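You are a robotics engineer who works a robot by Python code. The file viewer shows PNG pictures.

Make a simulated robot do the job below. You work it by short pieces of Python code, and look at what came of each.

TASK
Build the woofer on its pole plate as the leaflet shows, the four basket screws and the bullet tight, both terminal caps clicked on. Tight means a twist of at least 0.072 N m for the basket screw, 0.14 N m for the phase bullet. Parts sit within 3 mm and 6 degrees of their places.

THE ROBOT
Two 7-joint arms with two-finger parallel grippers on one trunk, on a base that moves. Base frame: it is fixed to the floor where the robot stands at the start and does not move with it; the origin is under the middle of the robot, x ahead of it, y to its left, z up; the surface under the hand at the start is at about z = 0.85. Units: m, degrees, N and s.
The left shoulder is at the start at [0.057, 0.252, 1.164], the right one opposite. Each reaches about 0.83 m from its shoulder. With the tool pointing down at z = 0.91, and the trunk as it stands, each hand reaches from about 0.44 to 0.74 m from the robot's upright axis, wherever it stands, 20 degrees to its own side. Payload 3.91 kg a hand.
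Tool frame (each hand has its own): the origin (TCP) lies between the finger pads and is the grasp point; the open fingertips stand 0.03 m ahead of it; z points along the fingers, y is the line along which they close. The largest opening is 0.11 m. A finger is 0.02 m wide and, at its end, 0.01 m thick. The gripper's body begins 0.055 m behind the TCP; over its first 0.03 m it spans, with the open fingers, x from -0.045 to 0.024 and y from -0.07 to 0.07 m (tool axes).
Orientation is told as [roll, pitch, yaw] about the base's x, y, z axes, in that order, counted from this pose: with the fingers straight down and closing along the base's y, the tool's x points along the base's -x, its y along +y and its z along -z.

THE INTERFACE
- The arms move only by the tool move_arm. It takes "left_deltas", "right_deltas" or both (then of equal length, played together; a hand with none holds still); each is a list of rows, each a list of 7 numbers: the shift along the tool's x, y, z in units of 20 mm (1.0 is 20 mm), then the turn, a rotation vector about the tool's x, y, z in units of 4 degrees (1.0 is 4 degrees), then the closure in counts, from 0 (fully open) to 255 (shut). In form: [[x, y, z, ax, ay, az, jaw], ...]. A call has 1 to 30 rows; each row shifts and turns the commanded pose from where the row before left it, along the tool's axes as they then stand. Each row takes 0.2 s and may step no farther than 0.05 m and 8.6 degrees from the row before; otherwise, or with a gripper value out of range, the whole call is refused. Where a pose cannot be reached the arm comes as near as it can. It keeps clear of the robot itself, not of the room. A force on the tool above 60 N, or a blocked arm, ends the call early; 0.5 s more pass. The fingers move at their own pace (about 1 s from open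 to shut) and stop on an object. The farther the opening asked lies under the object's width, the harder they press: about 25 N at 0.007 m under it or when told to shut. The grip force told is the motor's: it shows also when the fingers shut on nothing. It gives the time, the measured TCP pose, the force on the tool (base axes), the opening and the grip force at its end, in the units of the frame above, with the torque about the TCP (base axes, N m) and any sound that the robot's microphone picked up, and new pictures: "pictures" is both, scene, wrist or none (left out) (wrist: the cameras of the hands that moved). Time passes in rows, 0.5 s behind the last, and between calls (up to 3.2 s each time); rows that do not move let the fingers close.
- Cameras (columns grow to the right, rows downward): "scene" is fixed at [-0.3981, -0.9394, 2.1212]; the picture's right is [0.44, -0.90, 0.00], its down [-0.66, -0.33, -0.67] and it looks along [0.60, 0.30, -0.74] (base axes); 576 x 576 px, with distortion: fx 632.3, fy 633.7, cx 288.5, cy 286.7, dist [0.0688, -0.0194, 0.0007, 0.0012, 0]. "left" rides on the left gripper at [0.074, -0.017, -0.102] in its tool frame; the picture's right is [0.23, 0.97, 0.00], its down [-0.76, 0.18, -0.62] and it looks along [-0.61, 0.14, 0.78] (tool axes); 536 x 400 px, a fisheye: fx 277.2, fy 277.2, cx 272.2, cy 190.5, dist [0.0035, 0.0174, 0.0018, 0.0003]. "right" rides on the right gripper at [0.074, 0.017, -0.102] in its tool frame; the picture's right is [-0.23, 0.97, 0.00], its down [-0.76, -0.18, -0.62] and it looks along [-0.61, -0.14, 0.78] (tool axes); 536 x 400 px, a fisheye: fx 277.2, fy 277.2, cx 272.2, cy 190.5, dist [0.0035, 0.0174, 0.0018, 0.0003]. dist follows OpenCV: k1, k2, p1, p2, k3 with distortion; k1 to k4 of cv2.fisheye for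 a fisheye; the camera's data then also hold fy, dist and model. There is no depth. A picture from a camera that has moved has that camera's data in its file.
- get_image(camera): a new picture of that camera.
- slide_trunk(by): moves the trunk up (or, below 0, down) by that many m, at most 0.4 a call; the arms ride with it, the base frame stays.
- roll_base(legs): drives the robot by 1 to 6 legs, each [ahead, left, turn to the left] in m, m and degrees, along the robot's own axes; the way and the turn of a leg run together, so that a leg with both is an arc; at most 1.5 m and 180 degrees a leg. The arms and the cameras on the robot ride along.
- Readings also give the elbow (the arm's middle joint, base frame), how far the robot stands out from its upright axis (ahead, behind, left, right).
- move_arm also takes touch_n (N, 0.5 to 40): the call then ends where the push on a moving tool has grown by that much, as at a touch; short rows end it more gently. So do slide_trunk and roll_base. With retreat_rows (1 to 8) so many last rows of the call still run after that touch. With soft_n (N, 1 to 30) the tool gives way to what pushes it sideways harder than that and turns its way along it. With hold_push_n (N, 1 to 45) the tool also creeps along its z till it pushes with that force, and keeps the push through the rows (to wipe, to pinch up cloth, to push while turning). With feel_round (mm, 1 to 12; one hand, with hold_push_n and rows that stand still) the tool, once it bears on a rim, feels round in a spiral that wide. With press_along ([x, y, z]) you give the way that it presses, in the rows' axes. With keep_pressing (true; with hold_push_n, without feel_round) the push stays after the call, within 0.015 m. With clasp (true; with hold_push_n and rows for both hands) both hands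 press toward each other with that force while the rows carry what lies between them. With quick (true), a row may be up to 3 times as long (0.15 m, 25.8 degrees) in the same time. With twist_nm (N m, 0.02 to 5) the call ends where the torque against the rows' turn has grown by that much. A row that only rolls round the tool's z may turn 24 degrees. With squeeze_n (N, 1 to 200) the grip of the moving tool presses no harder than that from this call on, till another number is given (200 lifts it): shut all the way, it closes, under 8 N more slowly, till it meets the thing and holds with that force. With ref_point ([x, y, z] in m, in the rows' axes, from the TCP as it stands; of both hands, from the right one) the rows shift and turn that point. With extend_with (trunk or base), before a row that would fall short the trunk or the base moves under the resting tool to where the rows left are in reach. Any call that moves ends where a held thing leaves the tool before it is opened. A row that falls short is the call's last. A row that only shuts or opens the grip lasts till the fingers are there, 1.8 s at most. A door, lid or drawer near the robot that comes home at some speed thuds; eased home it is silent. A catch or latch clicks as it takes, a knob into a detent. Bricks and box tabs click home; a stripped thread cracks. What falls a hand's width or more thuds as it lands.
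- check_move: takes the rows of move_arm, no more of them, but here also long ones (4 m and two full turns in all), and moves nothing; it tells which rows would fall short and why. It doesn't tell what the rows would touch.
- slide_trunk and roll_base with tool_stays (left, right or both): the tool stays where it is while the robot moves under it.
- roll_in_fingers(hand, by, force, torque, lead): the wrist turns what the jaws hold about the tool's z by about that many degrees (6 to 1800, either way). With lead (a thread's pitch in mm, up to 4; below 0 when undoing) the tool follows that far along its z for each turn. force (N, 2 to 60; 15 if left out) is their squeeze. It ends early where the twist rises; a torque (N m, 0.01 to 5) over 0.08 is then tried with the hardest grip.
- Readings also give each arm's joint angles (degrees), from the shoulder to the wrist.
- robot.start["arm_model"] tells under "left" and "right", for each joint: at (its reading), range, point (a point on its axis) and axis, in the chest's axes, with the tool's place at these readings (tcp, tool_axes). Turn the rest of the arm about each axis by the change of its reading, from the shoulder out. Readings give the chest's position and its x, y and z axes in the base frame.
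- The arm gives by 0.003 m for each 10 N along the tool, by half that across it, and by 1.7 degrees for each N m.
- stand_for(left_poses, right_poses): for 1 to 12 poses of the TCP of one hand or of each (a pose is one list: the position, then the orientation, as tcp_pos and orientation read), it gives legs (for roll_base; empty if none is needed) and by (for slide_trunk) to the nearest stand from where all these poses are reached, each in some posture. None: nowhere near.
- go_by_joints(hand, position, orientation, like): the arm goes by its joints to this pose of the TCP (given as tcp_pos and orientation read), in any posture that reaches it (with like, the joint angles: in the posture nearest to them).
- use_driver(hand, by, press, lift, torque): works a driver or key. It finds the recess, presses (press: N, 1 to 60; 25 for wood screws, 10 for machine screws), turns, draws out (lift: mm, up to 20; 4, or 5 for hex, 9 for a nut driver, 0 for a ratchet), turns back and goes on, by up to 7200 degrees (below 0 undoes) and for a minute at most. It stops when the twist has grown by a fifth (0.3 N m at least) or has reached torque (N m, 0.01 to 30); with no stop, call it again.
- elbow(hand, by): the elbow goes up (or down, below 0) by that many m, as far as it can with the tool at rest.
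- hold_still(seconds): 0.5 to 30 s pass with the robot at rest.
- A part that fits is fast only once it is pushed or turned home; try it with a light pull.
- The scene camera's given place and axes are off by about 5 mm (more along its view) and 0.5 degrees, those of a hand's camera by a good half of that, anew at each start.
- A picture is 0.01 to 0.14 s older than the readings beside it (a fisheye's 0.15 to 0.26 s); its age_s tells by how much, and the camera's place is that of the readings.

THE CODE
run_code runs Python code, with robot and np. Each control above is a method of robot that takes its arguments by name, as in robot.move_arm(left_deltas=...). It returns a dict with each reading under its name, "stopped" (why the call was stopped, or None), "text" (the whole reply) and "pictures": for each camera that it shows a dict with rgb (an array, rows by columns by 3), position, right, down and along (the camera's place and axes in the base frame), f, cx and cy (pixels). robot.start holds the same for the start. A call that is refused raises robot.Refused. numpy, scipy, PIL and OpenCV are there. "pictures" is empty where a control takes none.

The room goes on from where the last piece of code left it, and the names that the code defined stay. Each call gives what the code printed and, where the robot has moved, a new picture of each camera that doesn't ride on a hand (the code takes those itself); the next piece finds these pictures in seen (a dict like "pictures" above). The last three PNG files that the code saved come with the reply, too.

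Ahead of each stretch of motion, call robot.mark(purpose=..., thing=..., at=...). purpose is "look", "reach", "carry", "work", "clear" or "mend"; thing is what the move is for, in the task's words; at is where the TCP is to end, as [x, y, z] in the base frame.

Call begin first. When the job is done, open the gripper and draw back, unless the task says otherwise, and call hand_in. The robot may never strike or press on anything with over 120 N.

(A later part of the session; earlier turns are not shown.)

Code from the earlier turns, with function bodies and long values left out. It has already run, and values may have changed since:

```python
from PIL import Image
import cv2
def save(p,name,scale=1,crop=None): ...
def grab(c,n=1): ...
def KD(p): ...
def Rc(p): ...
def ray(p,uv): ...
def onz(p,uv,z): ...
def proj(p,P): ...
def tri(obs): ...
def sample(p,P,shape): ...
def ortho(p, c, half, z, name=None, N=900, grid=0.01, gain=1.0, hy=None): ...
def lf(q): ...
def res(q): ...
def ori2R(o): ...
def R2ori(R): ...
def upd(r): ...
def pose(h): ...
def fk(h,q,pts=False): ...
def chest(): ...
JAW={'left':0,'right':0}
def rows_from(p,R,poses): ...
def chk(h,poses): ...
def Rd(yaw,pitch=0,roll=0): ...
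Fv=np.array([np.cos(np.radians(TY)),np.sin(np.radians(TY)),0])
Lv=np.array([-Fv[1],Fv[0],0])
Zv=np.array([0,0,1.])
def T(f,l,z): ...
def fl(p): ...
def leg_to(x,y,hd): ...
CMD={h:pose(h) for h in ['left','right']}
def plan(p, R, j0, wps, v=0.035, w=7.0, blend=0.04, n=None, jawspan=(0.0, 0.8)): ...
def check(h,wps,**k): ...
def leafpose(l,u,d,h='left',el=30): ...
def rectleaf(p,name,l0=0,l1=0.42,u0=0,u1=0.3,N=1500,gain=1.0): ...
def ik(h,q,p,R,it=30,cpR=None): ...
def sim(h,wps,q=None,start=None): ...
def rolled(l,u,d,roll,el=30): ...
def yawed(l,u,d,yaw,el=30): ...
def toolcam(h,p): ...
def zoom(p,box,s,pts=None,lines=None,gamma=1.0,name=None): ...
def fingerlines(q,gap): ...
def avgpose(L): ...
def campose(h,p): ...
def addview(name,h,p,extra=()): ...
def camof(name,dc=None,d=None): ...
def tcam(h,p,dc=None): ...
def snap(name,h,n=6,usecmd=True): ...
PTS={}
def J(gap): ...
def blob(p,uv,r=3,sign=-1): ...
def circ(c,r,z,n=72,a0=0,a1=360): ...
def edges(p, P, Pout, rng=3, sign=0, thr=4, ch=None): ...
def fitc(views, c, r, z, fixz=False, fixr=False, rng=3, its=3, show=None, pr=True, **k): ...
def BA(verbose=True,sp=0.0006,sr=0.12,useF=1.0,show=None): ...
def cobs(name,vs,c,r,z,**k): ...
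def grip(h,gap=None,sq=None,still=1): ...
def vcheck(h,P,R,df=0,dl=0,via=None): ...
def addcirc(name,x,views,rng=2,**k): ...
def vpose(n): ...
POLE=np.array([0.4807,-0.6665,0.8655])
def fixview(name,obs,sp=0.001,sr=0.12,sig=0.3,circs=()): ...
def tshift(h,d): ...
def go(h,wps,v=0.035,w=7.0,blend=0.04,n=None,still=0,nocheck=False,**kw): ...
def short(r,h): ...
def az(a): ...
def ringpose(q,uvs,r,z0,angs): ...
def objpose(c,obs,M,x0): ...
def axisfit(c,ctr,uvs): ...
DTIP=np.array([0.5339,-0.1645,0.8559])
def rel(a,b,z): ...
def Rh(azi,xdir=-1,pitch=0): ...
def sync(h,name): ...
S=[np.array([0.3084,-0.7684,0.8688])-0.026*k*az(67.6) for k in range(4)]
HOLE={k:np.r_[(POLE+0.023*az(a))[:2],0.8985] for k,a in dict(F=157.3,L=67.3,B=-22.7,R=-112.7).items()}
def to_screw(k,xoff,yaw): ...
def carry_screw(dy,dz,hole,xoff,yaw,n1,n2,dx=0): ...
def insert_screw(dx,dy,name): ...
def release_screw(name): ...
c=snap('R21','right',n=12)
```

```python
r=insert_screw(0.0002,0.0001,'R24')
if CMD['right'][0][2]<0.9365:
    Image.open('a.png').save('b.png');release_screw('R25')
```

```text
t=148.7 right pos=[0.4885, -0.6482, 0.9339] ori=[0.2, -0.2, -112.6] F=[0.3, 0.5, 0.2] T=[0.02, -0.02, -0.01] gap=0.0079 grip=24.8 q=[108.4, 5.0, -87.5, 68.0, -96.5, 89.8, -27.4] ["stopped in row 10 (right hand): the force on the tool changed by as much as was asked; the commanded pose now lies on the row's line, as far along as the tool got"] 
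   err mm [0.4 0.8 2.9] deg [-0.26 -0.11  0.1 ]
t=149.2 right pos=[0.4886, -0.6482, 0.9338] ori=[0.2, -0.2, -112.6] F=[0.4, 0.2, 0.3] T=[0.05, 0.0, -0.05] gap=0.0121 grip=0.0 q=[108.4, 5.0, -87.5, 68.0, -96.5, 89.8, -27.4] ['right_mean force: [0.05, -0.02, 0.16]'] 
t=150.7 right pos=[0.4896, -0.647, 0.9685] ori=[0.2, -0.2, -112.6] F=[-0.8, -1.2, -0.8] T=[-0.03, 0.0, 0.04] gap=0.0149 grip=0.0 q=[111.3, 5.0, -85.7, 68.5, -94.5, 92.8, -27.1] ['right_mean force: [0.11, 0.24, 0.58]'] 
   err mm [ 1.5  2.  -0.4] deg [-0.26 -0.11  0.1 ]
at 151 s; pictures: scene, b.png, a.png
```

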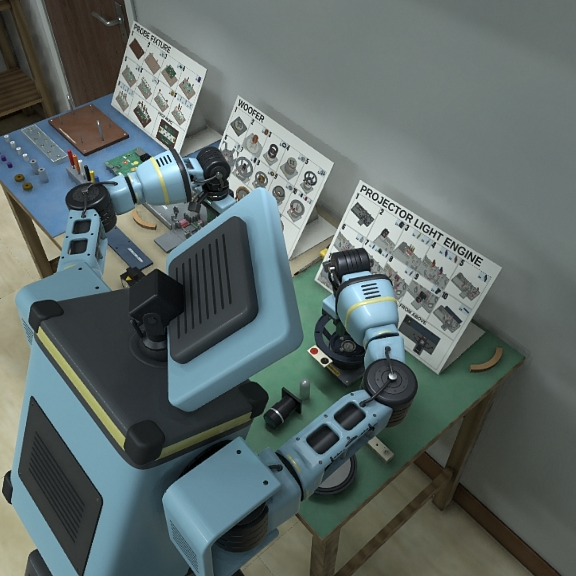

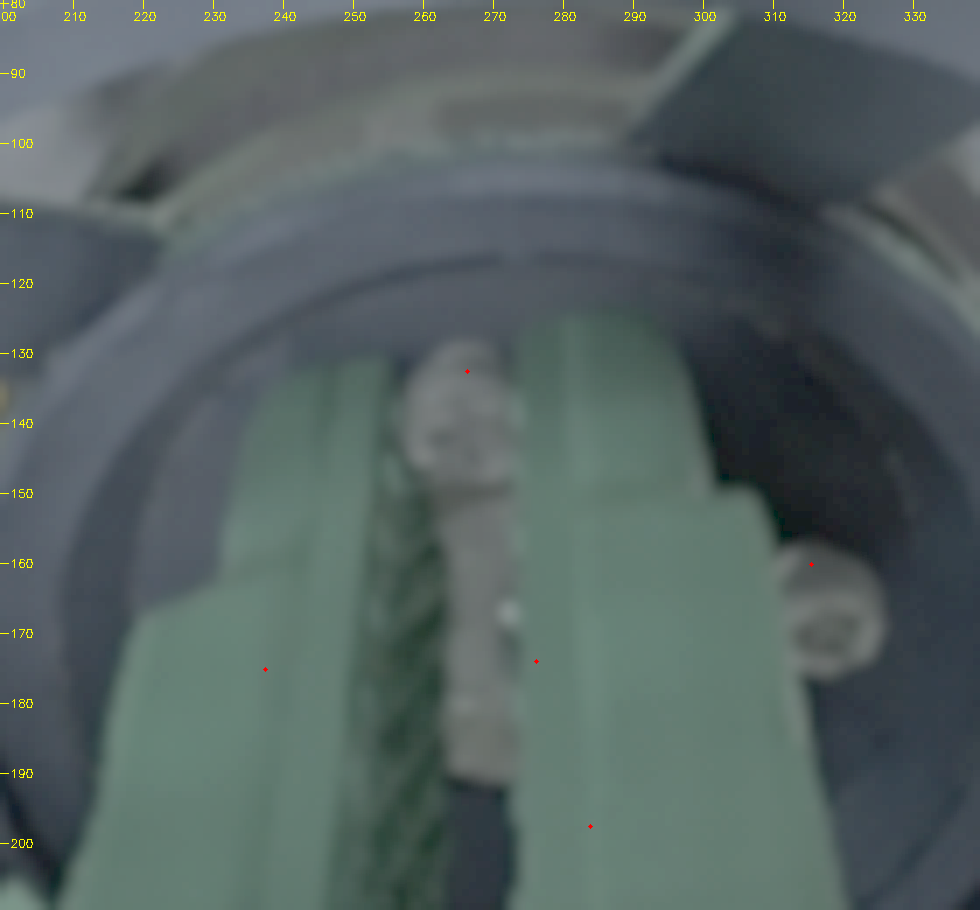

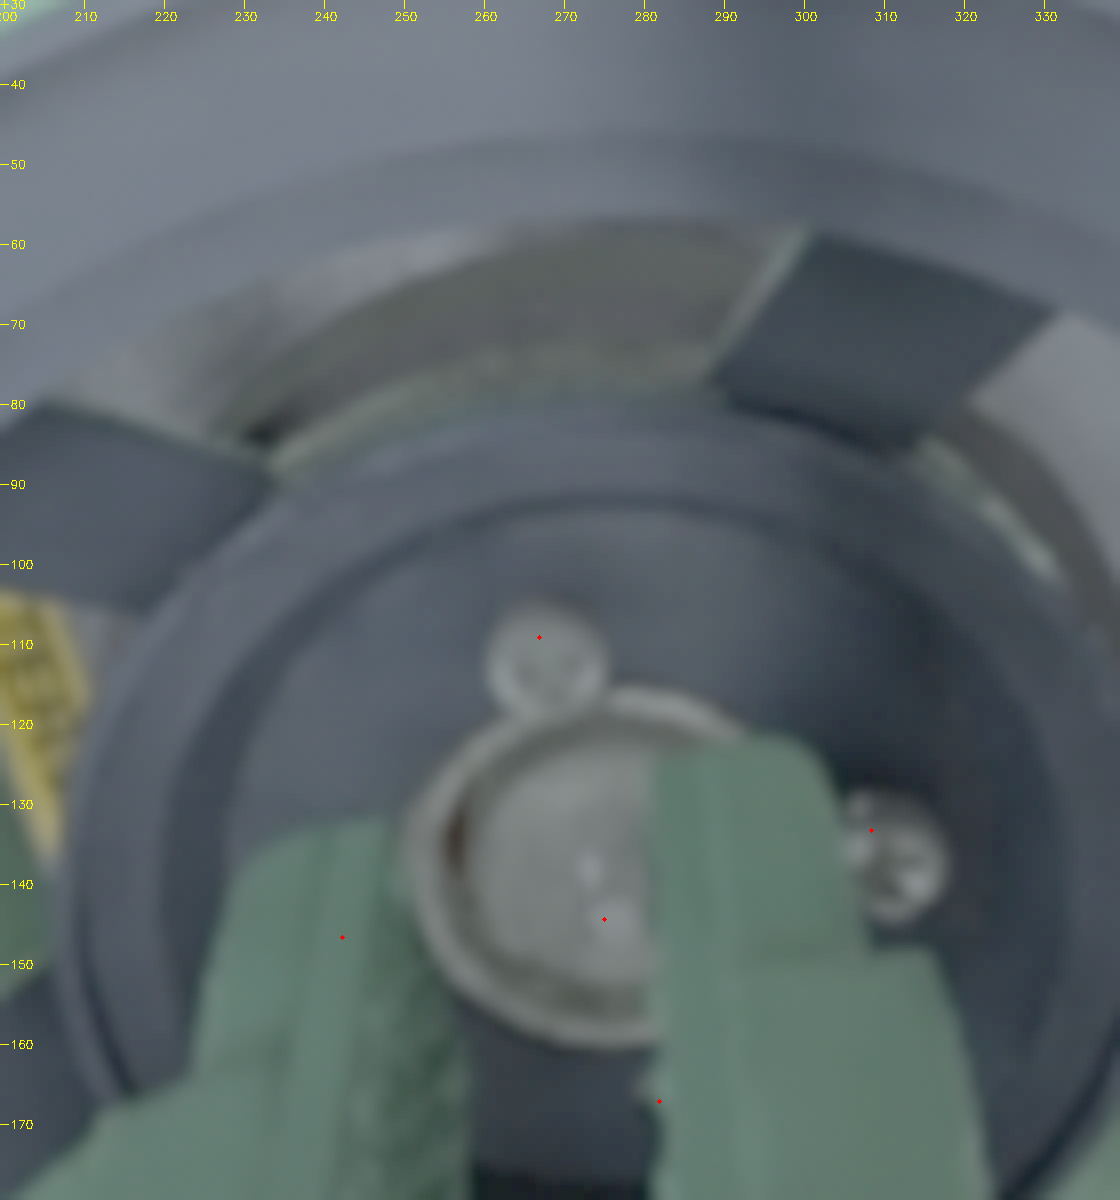

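```python
g=to_screw(3,-0.005,-112.7)
c=snap('R26','right',n=12)
zoom(c,(200,70,340,210),7,gamma=1.6,name='a.png',pts=proj(c,S+[S[2]-[0,0,0.0053],S[1]-[0,0,0.0053],PTS['c2'],PTS['c3']]))
```

```text
t=154.4 right pos=[0.2804, -0.8363, 0.8955] ori=[0.2, -0.2, -112.6] F=[0.4, -0.7, 0.5] T=[-0.04, -0.02, 0.03] gap=0.0149 grip=0.1 q=[100.1, 53.9, -86.5, 116.5, -101.3, 86.7, -27.7] ['right_mean force: [0.36, 0.16, -0.56]'] 
   err mm [-0.2 -0.4 -1. ] deg [-0.26 -0.11  0.1 ]
at 154 s; pictures: scene, a.png
```

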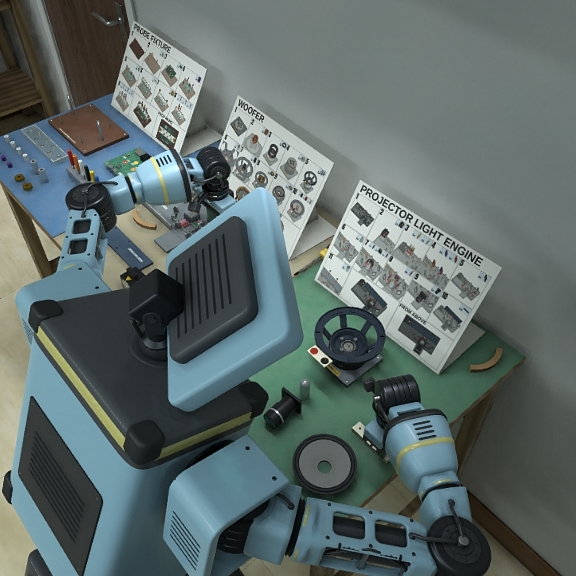

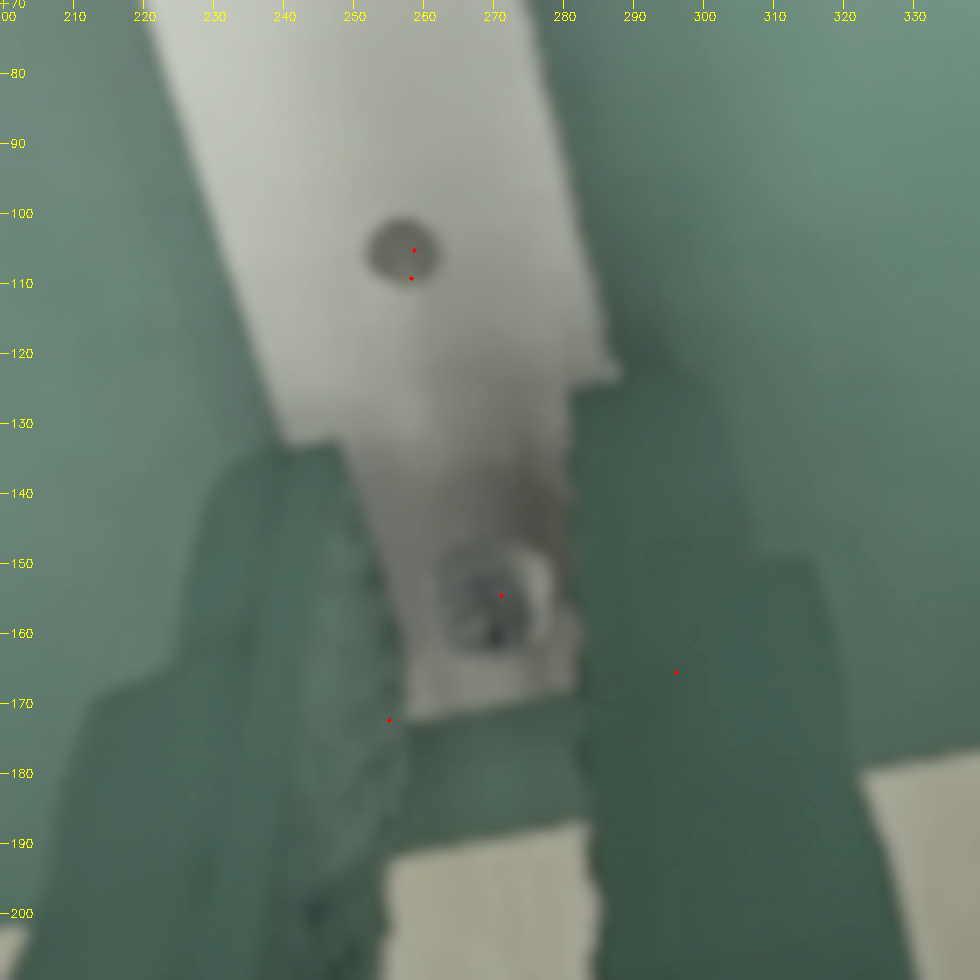

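```python
carry_screw(0.0,0.0008,'R',-0.005,-112.7,'R27','R28')
```

```text
t=154.9 right pos=[0.2804, -0.8363, 0.8956] ori=[0.2, -0.2, -112.6] F=[0.2, -0.1, 0.0] T=[0.02, -0.01, -0.01] gap=0.0149 grip=0.1 q=[100.1, 53.9, -86.5, 116.5, -101.3, 86.7, -27.7]  
   err mm [-0.2 -0.4 -0.1] deg [-0.26 -0.11  0.1 ]
t=155.5 right pos=[0.2803, -0.8363, 0.8955] ori=[0.2, -0.2, -112.6] F=[0.2, -0.8, 0.0] T=[-0.01, 0.0, -0.05] gap=0.0082 grip=24.9 q=[100.1, 53.9, -86.5, 116.5, -101.3, 86.7, -27.7] ['right_mean force: [-0.23, -0.41, -0.31]'] 
t=156.7 right pos=[0.2808, -0.8351, 0.9136] ori=[0.2, -0.2, -112.6] F=[0.0, 0.3, 0.5] T=[-0.01, 0.0, 0.01] gap=0.0082 grip=25.1 q=[101.6, 54.2, -85.3, 117.2, -99.4, 88.5, -27.5]  
   err mm [0.2 0.8 0.4] deg [-0.26 -0.11  0.1 ]
t=160.4 right pos=[0.4745, -0.6802, 0.9465] ori=[0.2, -0.2, -112.6] F=[0.4, -0.4, 0.4] T=[0.0, -0.02, -0.02] gap=0.0082 grip=24.8 q=[108.9, 11.1, -86.0, 73.9, -96.2, 91.5, -27.7] ['right_mean force: [0.1, 0.43, -0.06]'] 
   err mm [ 0.5  2.2 -1. ] deg [-0.26 -0.11  0.1 ]
at 160 s; pictures: scene, a.png
```

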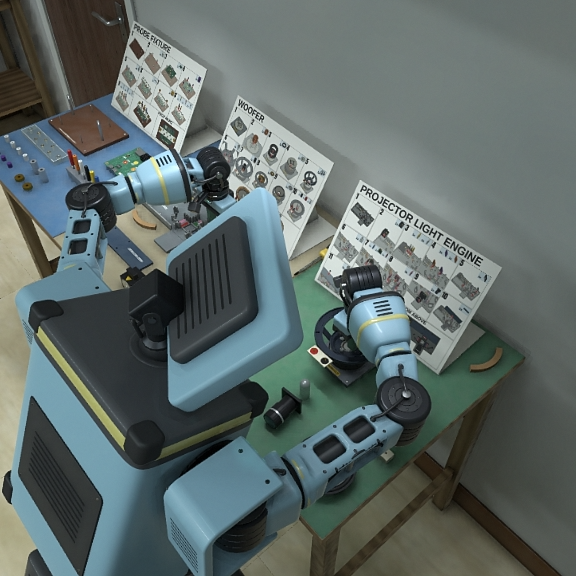

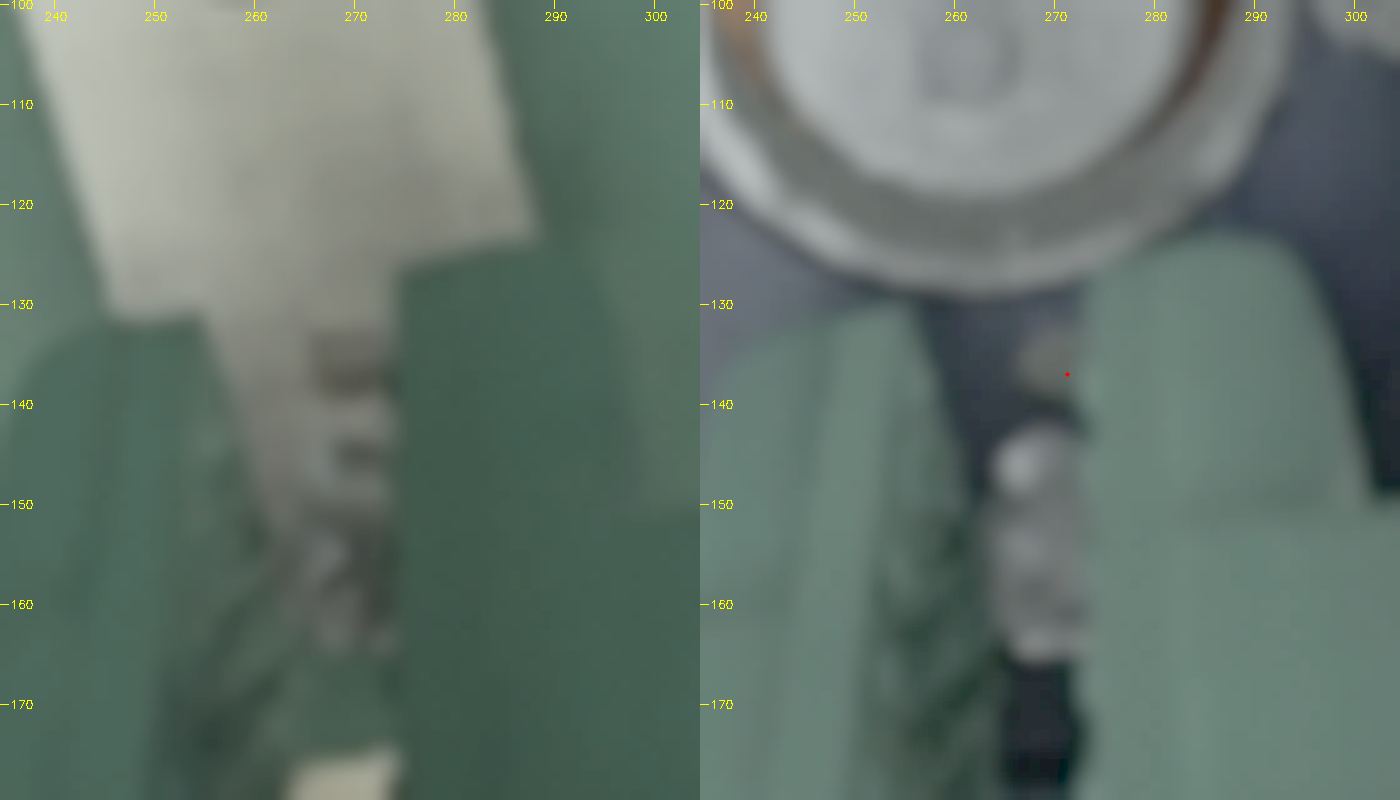

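```python
r=insert_screw(0.0003,0.0007,'R29')
if CMD['right'][0][2]<0.9365:
    Image.open('a.png').save('b.png');release_screw('R30')
```

```text
t=163.3 right pos=[0.4748, -0.6815, 0.9321] ori=[0.2, -0.2, -112.6] F=[-0.2, -0.4, -0.8] T=[0.0, 0.04, 0.0] gap=0.0082 grip=25.1 q=[107.6, 11.0, -86.7, 73.6, -97.1, 90.2, -27.9] ["stopped in row 10 (right hand): the force on the tool changed by as much as was asked; the commanded pose now lies on the row's line, as far along as the tool got"] 
   err mm [0.  0.9 1.1] deg [-0.26 -0.11  0.1 ]
t=164.0 right pos=[0.4743, -0.6813, 0.9318] ori=[0.2, -0.2, -112.6] F=[-0.3, 0.1, 0.2] T=[0.02, 0.0, -0.04] gap=0.0119 grip=0.1 q=[107.6, 10.8, -86.7, 73.3, -97.1, 90.2, -28.0] ['right_mean force: [-0.08, 0.08, 0.39]'] 
t=165.5 right pos=[0.4751, -0.6806, 0.9667] ori=[0.2, -0.2, -112.6] F=[-0.4, -0.9, 0.0] T=[0.03, 0.0, 0.01] gap=0.0163 grip=0.0 q=[110.5, 11.0, -85.0, 73.9, -95.0, 93.1, -27.7] ['right_mean force: [-0.34, 0.07, -0.03]'] 
   err mm [ 0.3  1.8 -0.4] deg [-0.26 -0.11  0.1 ]
at 166 s; pictures: scene, b.png, a.png
```

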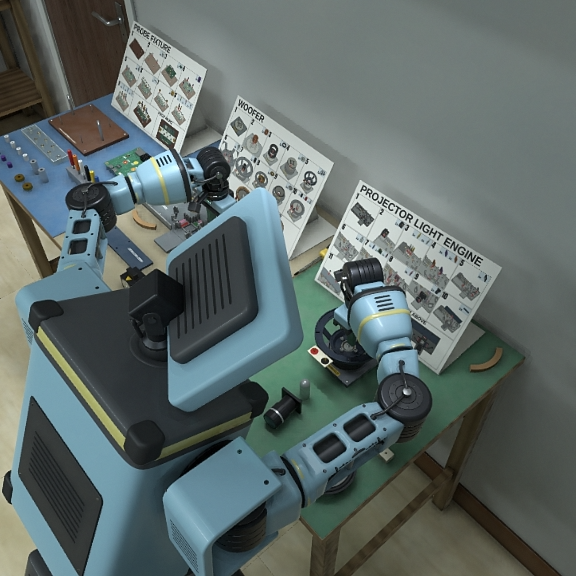

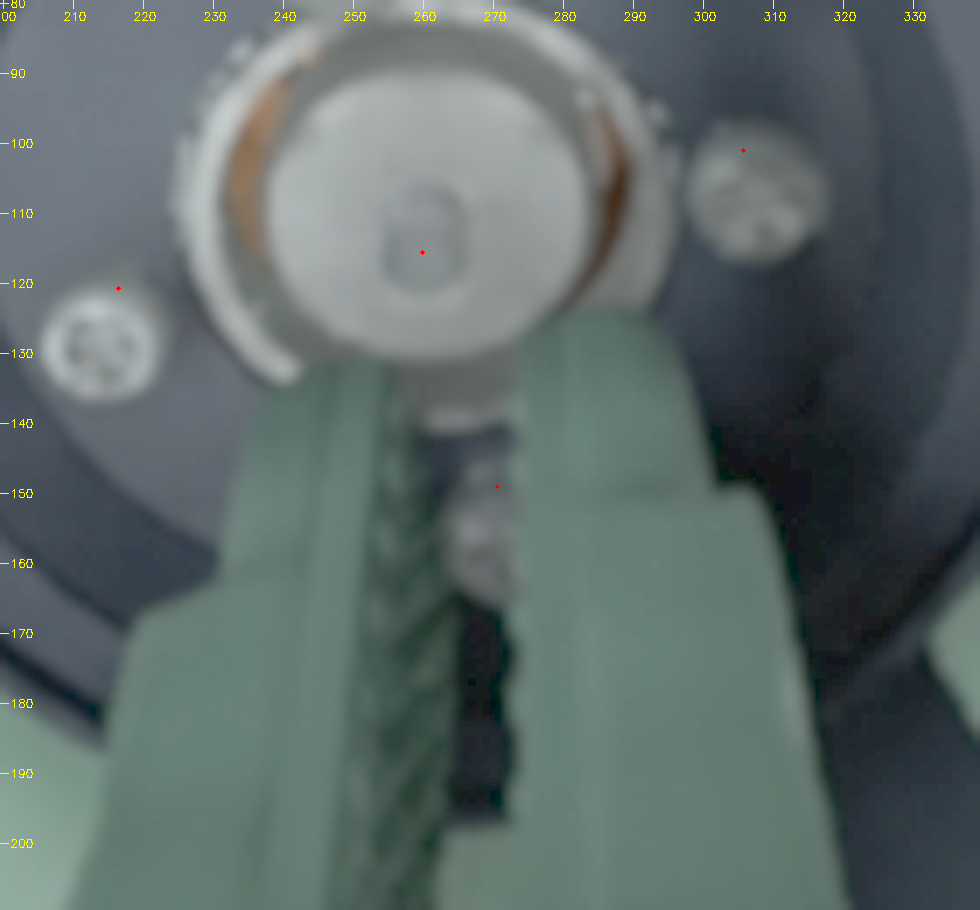

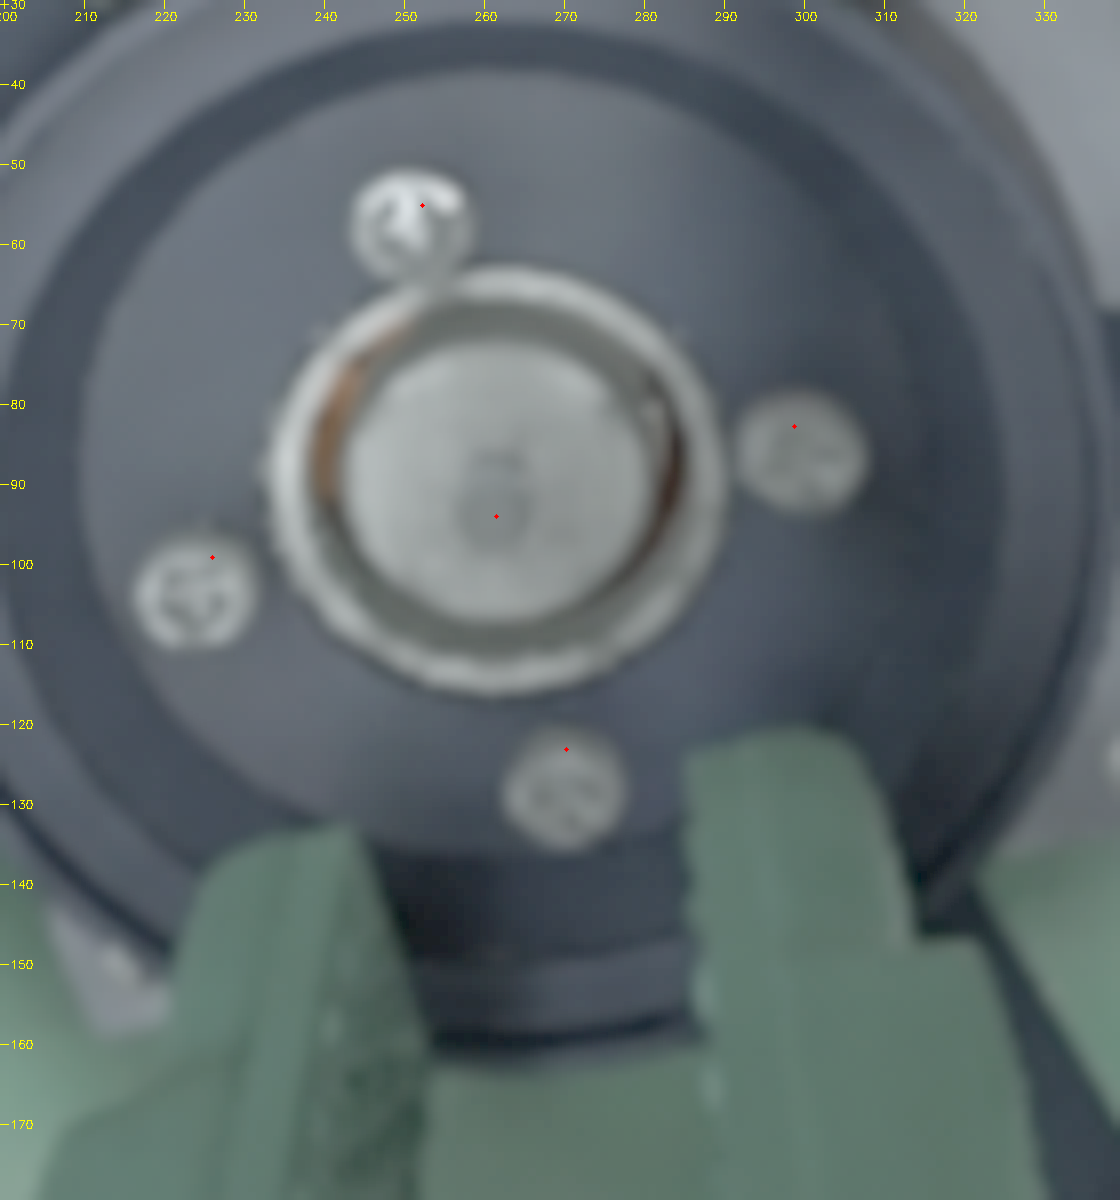

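```python
c=camof('R30')
p,R=fixview('R30',[(PTS['stud'],(261.3,94)),(np.r_[POLE[:2],0.8961],(261.4,89.2))],sig=0.5)
c=camof('R30')
HD={'L':(250.6,58),'B':(300,86.5),'R':(269.9,128.8),'F':(223.7,104.2)}
for k,uv in HD.items(): print(k,onz(c,uv,0.9065)-HOLE[k])
def orthofl(p,f0,f1,l0,l1,z,N=1000,gain=1.0,grid=0.01):
    s=max(f1-f0,l1-l0)/N;fs=np.arange(f1,f0,-s);ls=np.arange(l1,l0,-s);F_,L_=np.meshgrid(fs,ls,indexing='ij')
    im=sample(p,F_.ravel()[:,None]*Fv+L_.ravel()[:,None]*Lv+z*Zv,F_.shape)
    im=np.ascontiguousarray(np.clip(255*(im/255.)**(1/gain),0,255).astype(np.uint8))
    for f in np.arange(np.ceil(f0/grid),np.floor(f1/grid)+1)*grid:
        v=int((f1-f)/s);cv2.putText(im,'%.3f'%f,(2,v+4),0,.38,(255,255,0),1)
        for l in np.arange(np.ceil(l0/grid),np.floor(l1/grid)+1)*grid: cv2.circle(im,(int((l1-l)/s),v),1,(255,0,255),-1)
    for l in np.arange(np.ceil(l0/grid),np.floor(l1/grid)+1)*grid: cv2.putText(im,'%.2f'%l,(int((l1-l)/s)-14,12),0,.35,(255,255,0),1)
    return im
ims=[orthofl(camof(v),0.55,0.79,0.0,0.11,0.8655,N=1100,gain=1.4) for v in['L30','L0','R0']]
Image.fromarray(np.hstack(ims)).save('a.png');print(fl(DTIP))
```

```text
R30 pose [ 0.4749 -0.6821  0.9672] [   0.1    -0.12 -112.64] cmd [ 0.4748 -0.6824  0.9671] res [[-0.1, -0.1], [0.1, 0.1]]
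L [-0.0003  0.      0.008 ]
B [ 0.0002 -0.0001  0.008 ]
R [-0.0001 -0.0001  0.008 ]
F [-0.0002 -0.0003  0.008 ]
[0.556  0.0543]
at 166 s; pictures: a.png
```

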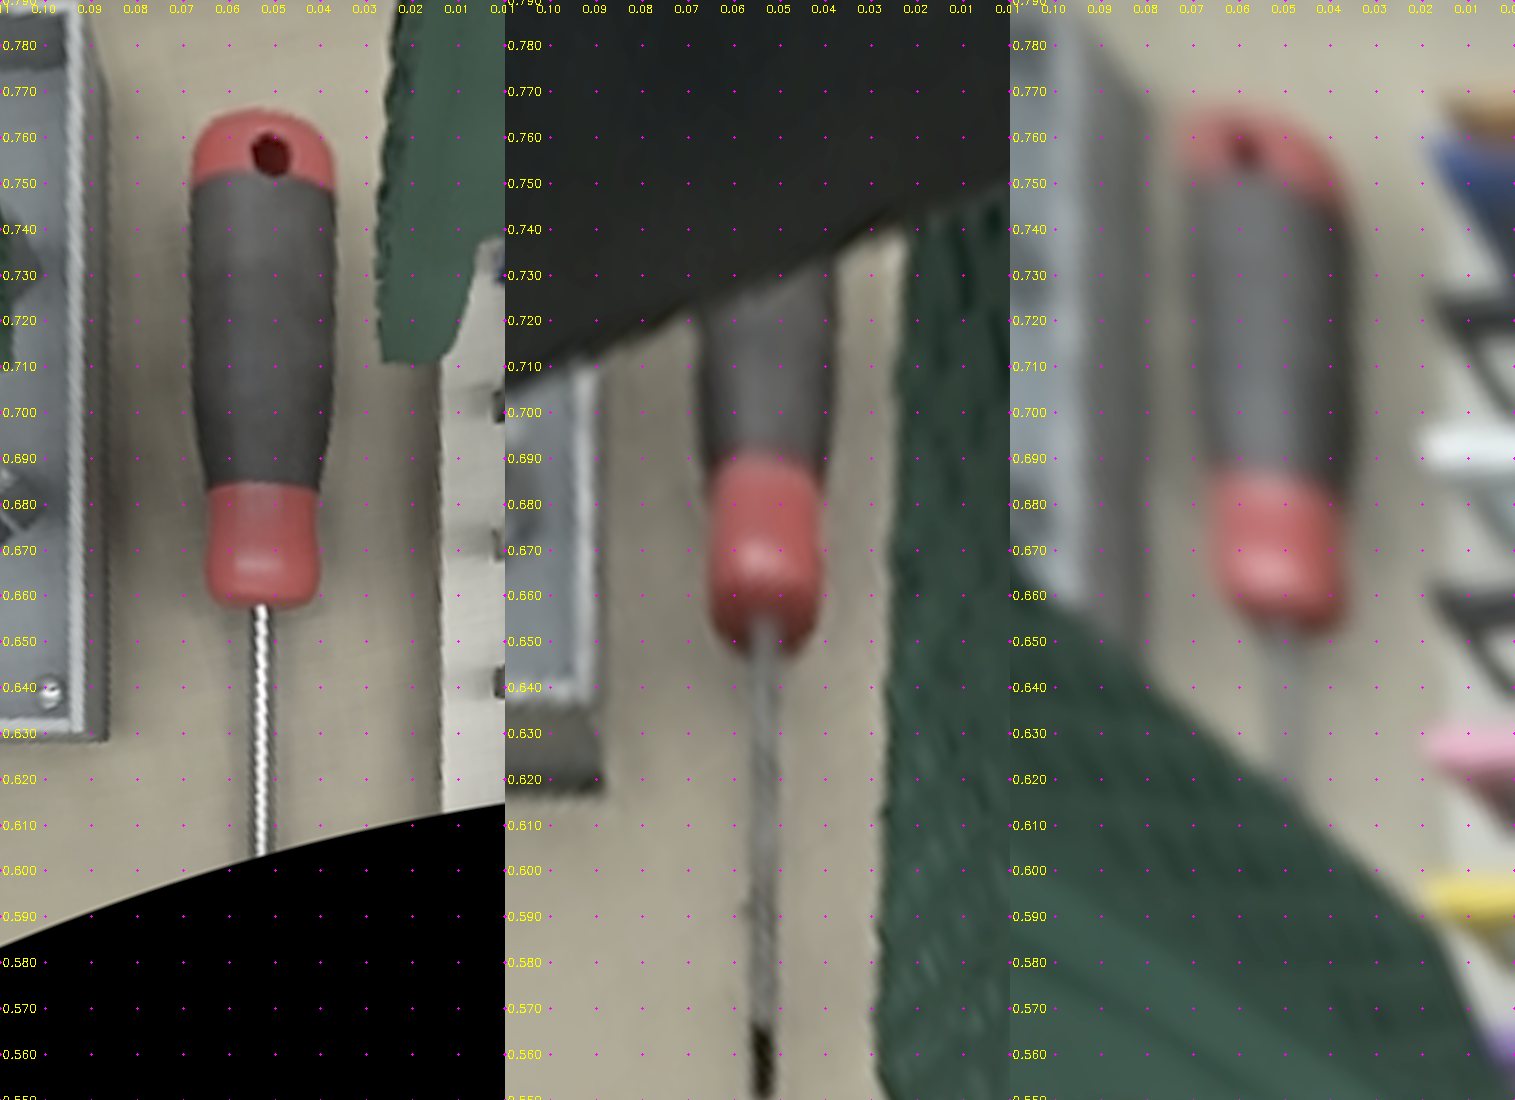

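```python
gp=T(0.674,0.0528,0.8835);RG=Rd(-22.9)
def both_rows(wl,wr,**k):
    pl=plan(*CMD['left'],JAW['left'],wl,**k);pr=plan(*CMD['right'],JAW['right'],wr,**k);n=max(len(pl),len(pr))
    pl=plan(*CMD['left'],JAW['left'],wl,**{**k,'n':n});pr=plan(*CMD['right'],JAW['right'],wr,**{**k,'n':n});return pl,pr
def rightfor(H,RL,sgn=1,back=0.0):
    z=RL[:,0];y=-sgn*RL[:,2];return H+RL@np.array([-0.051-back,0,0.017]),np.array([np.cross(y,z),y,z]).T
for a,b,z,azi,pt in [(0.46,0.05,1.06,-83,0),(0.50,0.05,1.06,-83,15),(0.50,0.08,1.07,-83,25),(0.50,0.05,1.06,-95,15),(0.48,0.05,1.06,-70,25),(0.50,0.05,1.06,-95,30)]:
    H=rel(a,b,z);RL=Rh(azi,pitch=pt);print(a,b,z,azi,pt)
    wl=[(gp+[0,0,0.17],Rd(-30,-10)),(H,RL)]
    sim('left',wl)
    wr=[(CMD['right'][0]+[0,-0.05,0.12],Rd(-60)),rightfor(H,RL,1,0.08)]
    sim('right',wr+[rightfor(H,RL,1)])
    pl,pr=both_rows(wl,wr,v=0.06,w=10)
    pr2=plan(pr[-1][0],pr[-1][1],J(0.046),[rightfor(H,RL,1)],v=0.03);pl2=[(pl[-1][0],pl[-1][1],J(0.025))]*len(pr2)
    print(robot.check_move(left_deltas=rows_from(*CMD['left'],pl+pl2),right_deltas=rows_from(*CMD['right'],pr+pr2))['text'][:300])
```

```text
0.46 0.05 1.06 -83 0
   [ 115.   69.  -77.   90.  -92.   94. -167.] 0.0002
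   [  73.   51.  -64.  130. -163.   15. -132.] 0.0
   [121.  14. -80.  70. -88. 103. -87.] 0.0
   [ 130.    2.  -71.   75.  -79.  112. -132.] 0.0
   [ 122.    5.  -76.   83.  -84.  106. -130.] 0.0001
every row is in reach
0.5 0.05 1.06 -83 15
   [ 115.   69.  -77.   90.  -92.   94. -167.] 0.0002
   [  91.   50.  -73.  124. -129.   25. -153.] 0.0
   [121.  14. -80.  70. -88. 103. -87.] 0.0
   [ 125.    7.  -68.   65.  -77.  107. -145.] 0.0001
   [ 117.    8.  -71.   74.  -80.  100. -141.] 0.0001
every row is in reach
0.5 0.08 1.07 -83 25
   [ 115.   69.  -77.   90.  -92.   94. -167.] 0.0002
   [  98.   53.  -74.  124. -110.   34. -164.] 0.0
   [121.  14. -80.  70. -88. 103. -87.] 0.0
   [ 122.    6.  -64.   60.  -74.  105. -148.] 0.0001
   [ 114.    6.  -67.   69.  -77.   97. -143.] 0.0001
every row is in reach
0.5 0.05 1.06 -95 15
   [ 115.   69.  -77.   90.  -92.   94. -167.] 0.0002
   [  91.   49.  -71.  116.  -83.   24. -200.] 0.0
   [121.  14. -80.  70. -88. 103. -87.] 0.0
   [ 124.   10.  -68.   72.  -77.  105. -130.] 0.0001
   [ 117.   11.  -71.   79.  -82.   98. -127.] 0.0001
left hand would fall short: row 9, 10, 11, 12 (row 9: joint 7 at its end (1 is at the shoulder); short by 0.028 m and 6.0 degrees; another posture of the arm reaches the last pose; with extend_with the robot looks for a place from which the rows are in reach)
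0.48 0.05 1.06 -70 25
   [ 115.   69.  -77.   90.  -92.   94. -167.] 0.0002
   [  97.   47.  -76.  133. -143.   49. -129.] 0.0
   [121.  14. -80.  70. -88. 103. -87.] 0.0
   [ 121.    7.  -64.   60.  -72.  109. -160.] 0.0001
   [ 113.    9.  -67.   71.  -75.  102. -155.] 0.0002
every row is in reach
0.5 0.05 1.06 -95 30
   [ 115.   69.  -77.   90.  -92.   94. -167.] 0.0002
   [  99.   46.  -72.  116.  -90.   41. -188.] 0.0002
   [121.  14. -80.  70. -88. 103. -87.] 0.0
   [ 116.   18.  -62.   77.  -72.   97. -133.] 0.0001
   [ 110.   17.  -66.   83.  -77.   90. -131.] 0.0001
left hand would fall short: row 9, 10, 11, 12, 13, 14, 15, 16, 17, 18 (row 9: joint 7 at its end (1 is at the shoulder); short by 0.007 m and 2.0 degrees; another posture of the arm reaches the last pose; with extend_with the robot looks for a place from which the rows are in reach)
at 166 s; pictures: scene
```

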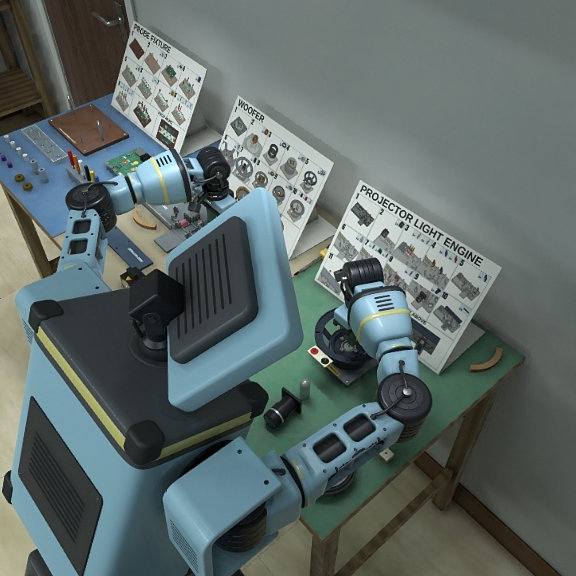

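```python
p,R=vpose('L30');print(p,CMD['left'][0]);sync('left','L30')
robot.mark(purpose='reach',thing='screwdriver',at=gp.tolist())
r=go('left',[(gp+[0,0,0.04],RG,J(0.037)),(gp,RG)],v=0.015,blend=0.01,touch_n=4)
assert not r['stopped']
r=grip('left',sq=200)
c=snap('L31','left');save(c,'l.png',2)
```

```text
[ 0.6528 -0.2112  0.9703] [ 0.6528 -0.2118  0.969 ]
t=169.5 left pos=[0.6417, -0.2108, 0.8845] ori=[0.3, 0.0, -22.9] F=[0.3, 0.2, 0.4] T=[0.01, 0.01, 0.04] gap=0.0378 grip=0.0 q=[99.3, 62.9, -83.5, 80.9, -95.9, 82.3, -161.9]  
   err mm [-0.5  0.6  1. ] deg [ 0.28 -0.12  0.  ]
t=170.2 left pos=[0.6417, -0.2107, 0.8845] ori=[0.3, 0.0, -22.9] F=[0.4, 0.6, 0.0] T=[0.0, -0.01, 0.03] gap=0.0263 grip=25.0 q=[99.2, 62.9, -83.5, 80.9, -96.0, 82.3, -161.9] ['left_mean force: [0.11, 0.22, 0.07]']
at 170 s; pictures: scene, l.png
```

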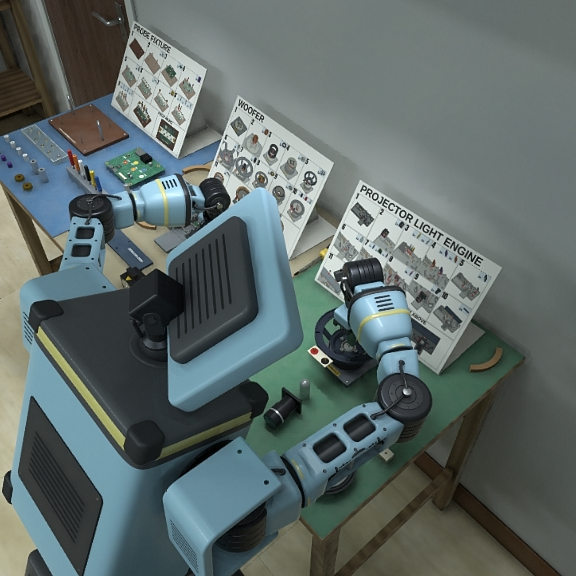

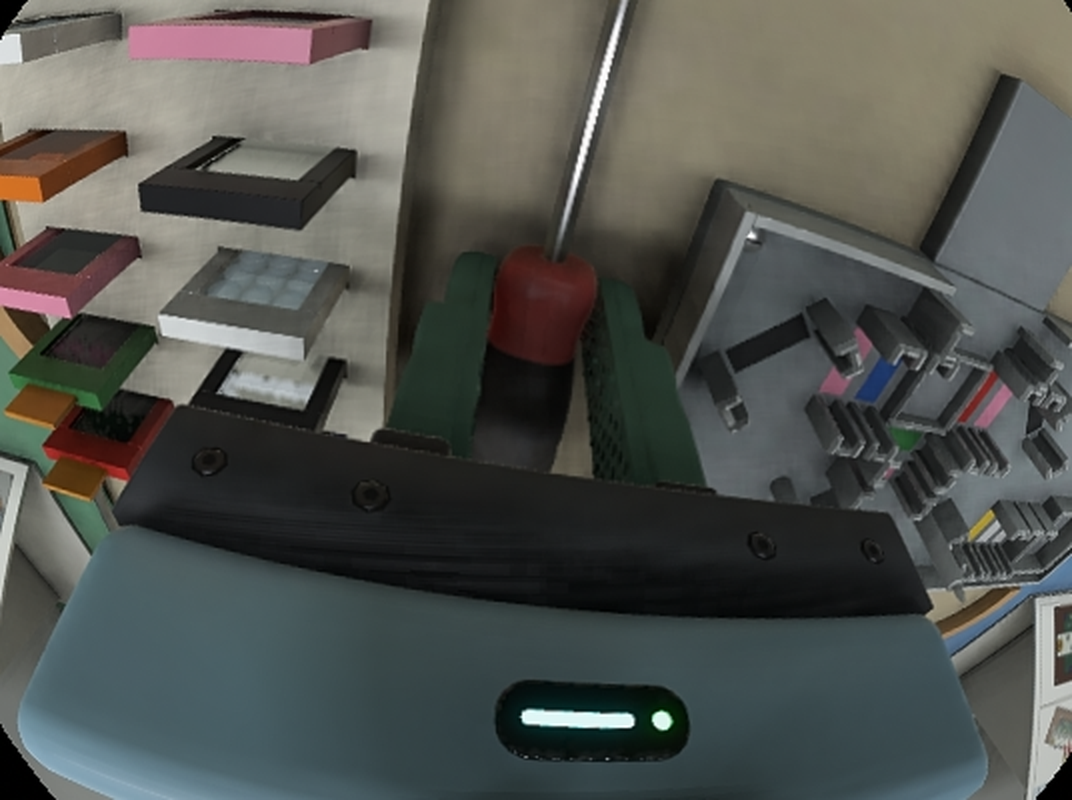

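```python
def go2(pl,pr,still=0,**kw):
    n=max(len(pl),len(pr))+still
    pl=pl+[pl[-1]]*(n-len(pl));pr=pr+[pr[-1]]*(n-len(pr));assert n<=30,n
    a=dict(left_deltas=rows_from(*CMD['left'],pl),right_deltas=rows_from(*CMD['right'],pr))
    t=robot.check_move(**a)['text']
    if 'every row is in reach' not in t: raise Exception(t)
    r=upd(robot.move_arm(**a,**kw))
    for h,ps in(('left',pl),('right',pr)):
        CMD[h]=ps[-1][:2];JAW[h]=ps[-1][2];short(r,h);print('   err mm',np.round((pose(h)[0]-ps[-1][0])*1000,1))
        if r['stopped']: CMD[h]=pose(h)
    return r
def P_(h,wps,**k): return plan(*CMD[h],JAW[h],wps,**k)
H=rel(0.48,0.05,1.075);RL=Rh(-75,pitch=22)
pre=rightfor(H,RL,-1,0.085);print(H,pre[0],R2ori(pre[1]))
p,R=CMD['right']
pl=P_('left',[(gp+[0,0,0.12],RG),(gp+[-0.03,-0.06,0.19],Rd(-32,-15)),(H,RL)],v=0.033,w=5.5,blend=0.05)
pr=P_('right',[(p+[0,0,0.07],R,J(0.05)),(pre[0],pre[1],J(0.05))],v=0.03,w=6)
print(len(pl),len(pr));sim('right',[(p+[0,0,0.07],R),pre,rightfor(H,RL,-1)])
robot.mark(purpose='carry',thing='screwdriver',at=H.tolist())
r=go2(pl,pr,still=2)
c=snap('L32','left');c2=snap('R31','right',n=10);s=snap('sc3','scene',n=8)
save(c,'l.png',2);save(c2,'r.png',2);zoom(s,(270,220,420,370),6,name='a.png',gamma=1.3)
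```

```text
[ 0.4322 -0.5798  1.075 ] [ 0.4494 -0.6443  1.1947] [ -22.    0. -165.]
21 14
   [116.  11. -82.  73. -91.  99. -28.] 0.0001
   [126.   8. -69.  62. -68. 107.  26.] 0.0001
   [118.  10. -72.  74. -72.  98.  31.] 0.0002
t=174.9 left pos=[0.4301, -0.5794, 1.0736] ori=[0.0, -67.9, -75.6] F=[-0.2, 0.2, -0.1] T=[0.01, 0.02, -0.01] gap=0.0263 grip=24.9 q=[95.2, 48.4, -72.4, 131.4, -137.1, 42.6, -137.3] ['left_mean force: [-0.05, -0.38, -1.24]'] 
   err mm [-2.1  0.4 -1.4]
t=174.9 right pos=[0.4501, -0.6414, 1.194] ori=[-22.0, 0.1, -165.0] F=[-0.7, -0.4, 0.1] T=[0.02, 0.03, 0.03] gap=0.0503 grip=0.1 q=[129.4, 9.2, -76.3, 61.9, -62.4, 103.1, 24.0] ['right_mean force: [0.09, -0.06, 0.32]'] 
   err mm [ 0.7  2.9 -0.7]
at 175 s; pictures: scene, l.png, r.png, a.png
```

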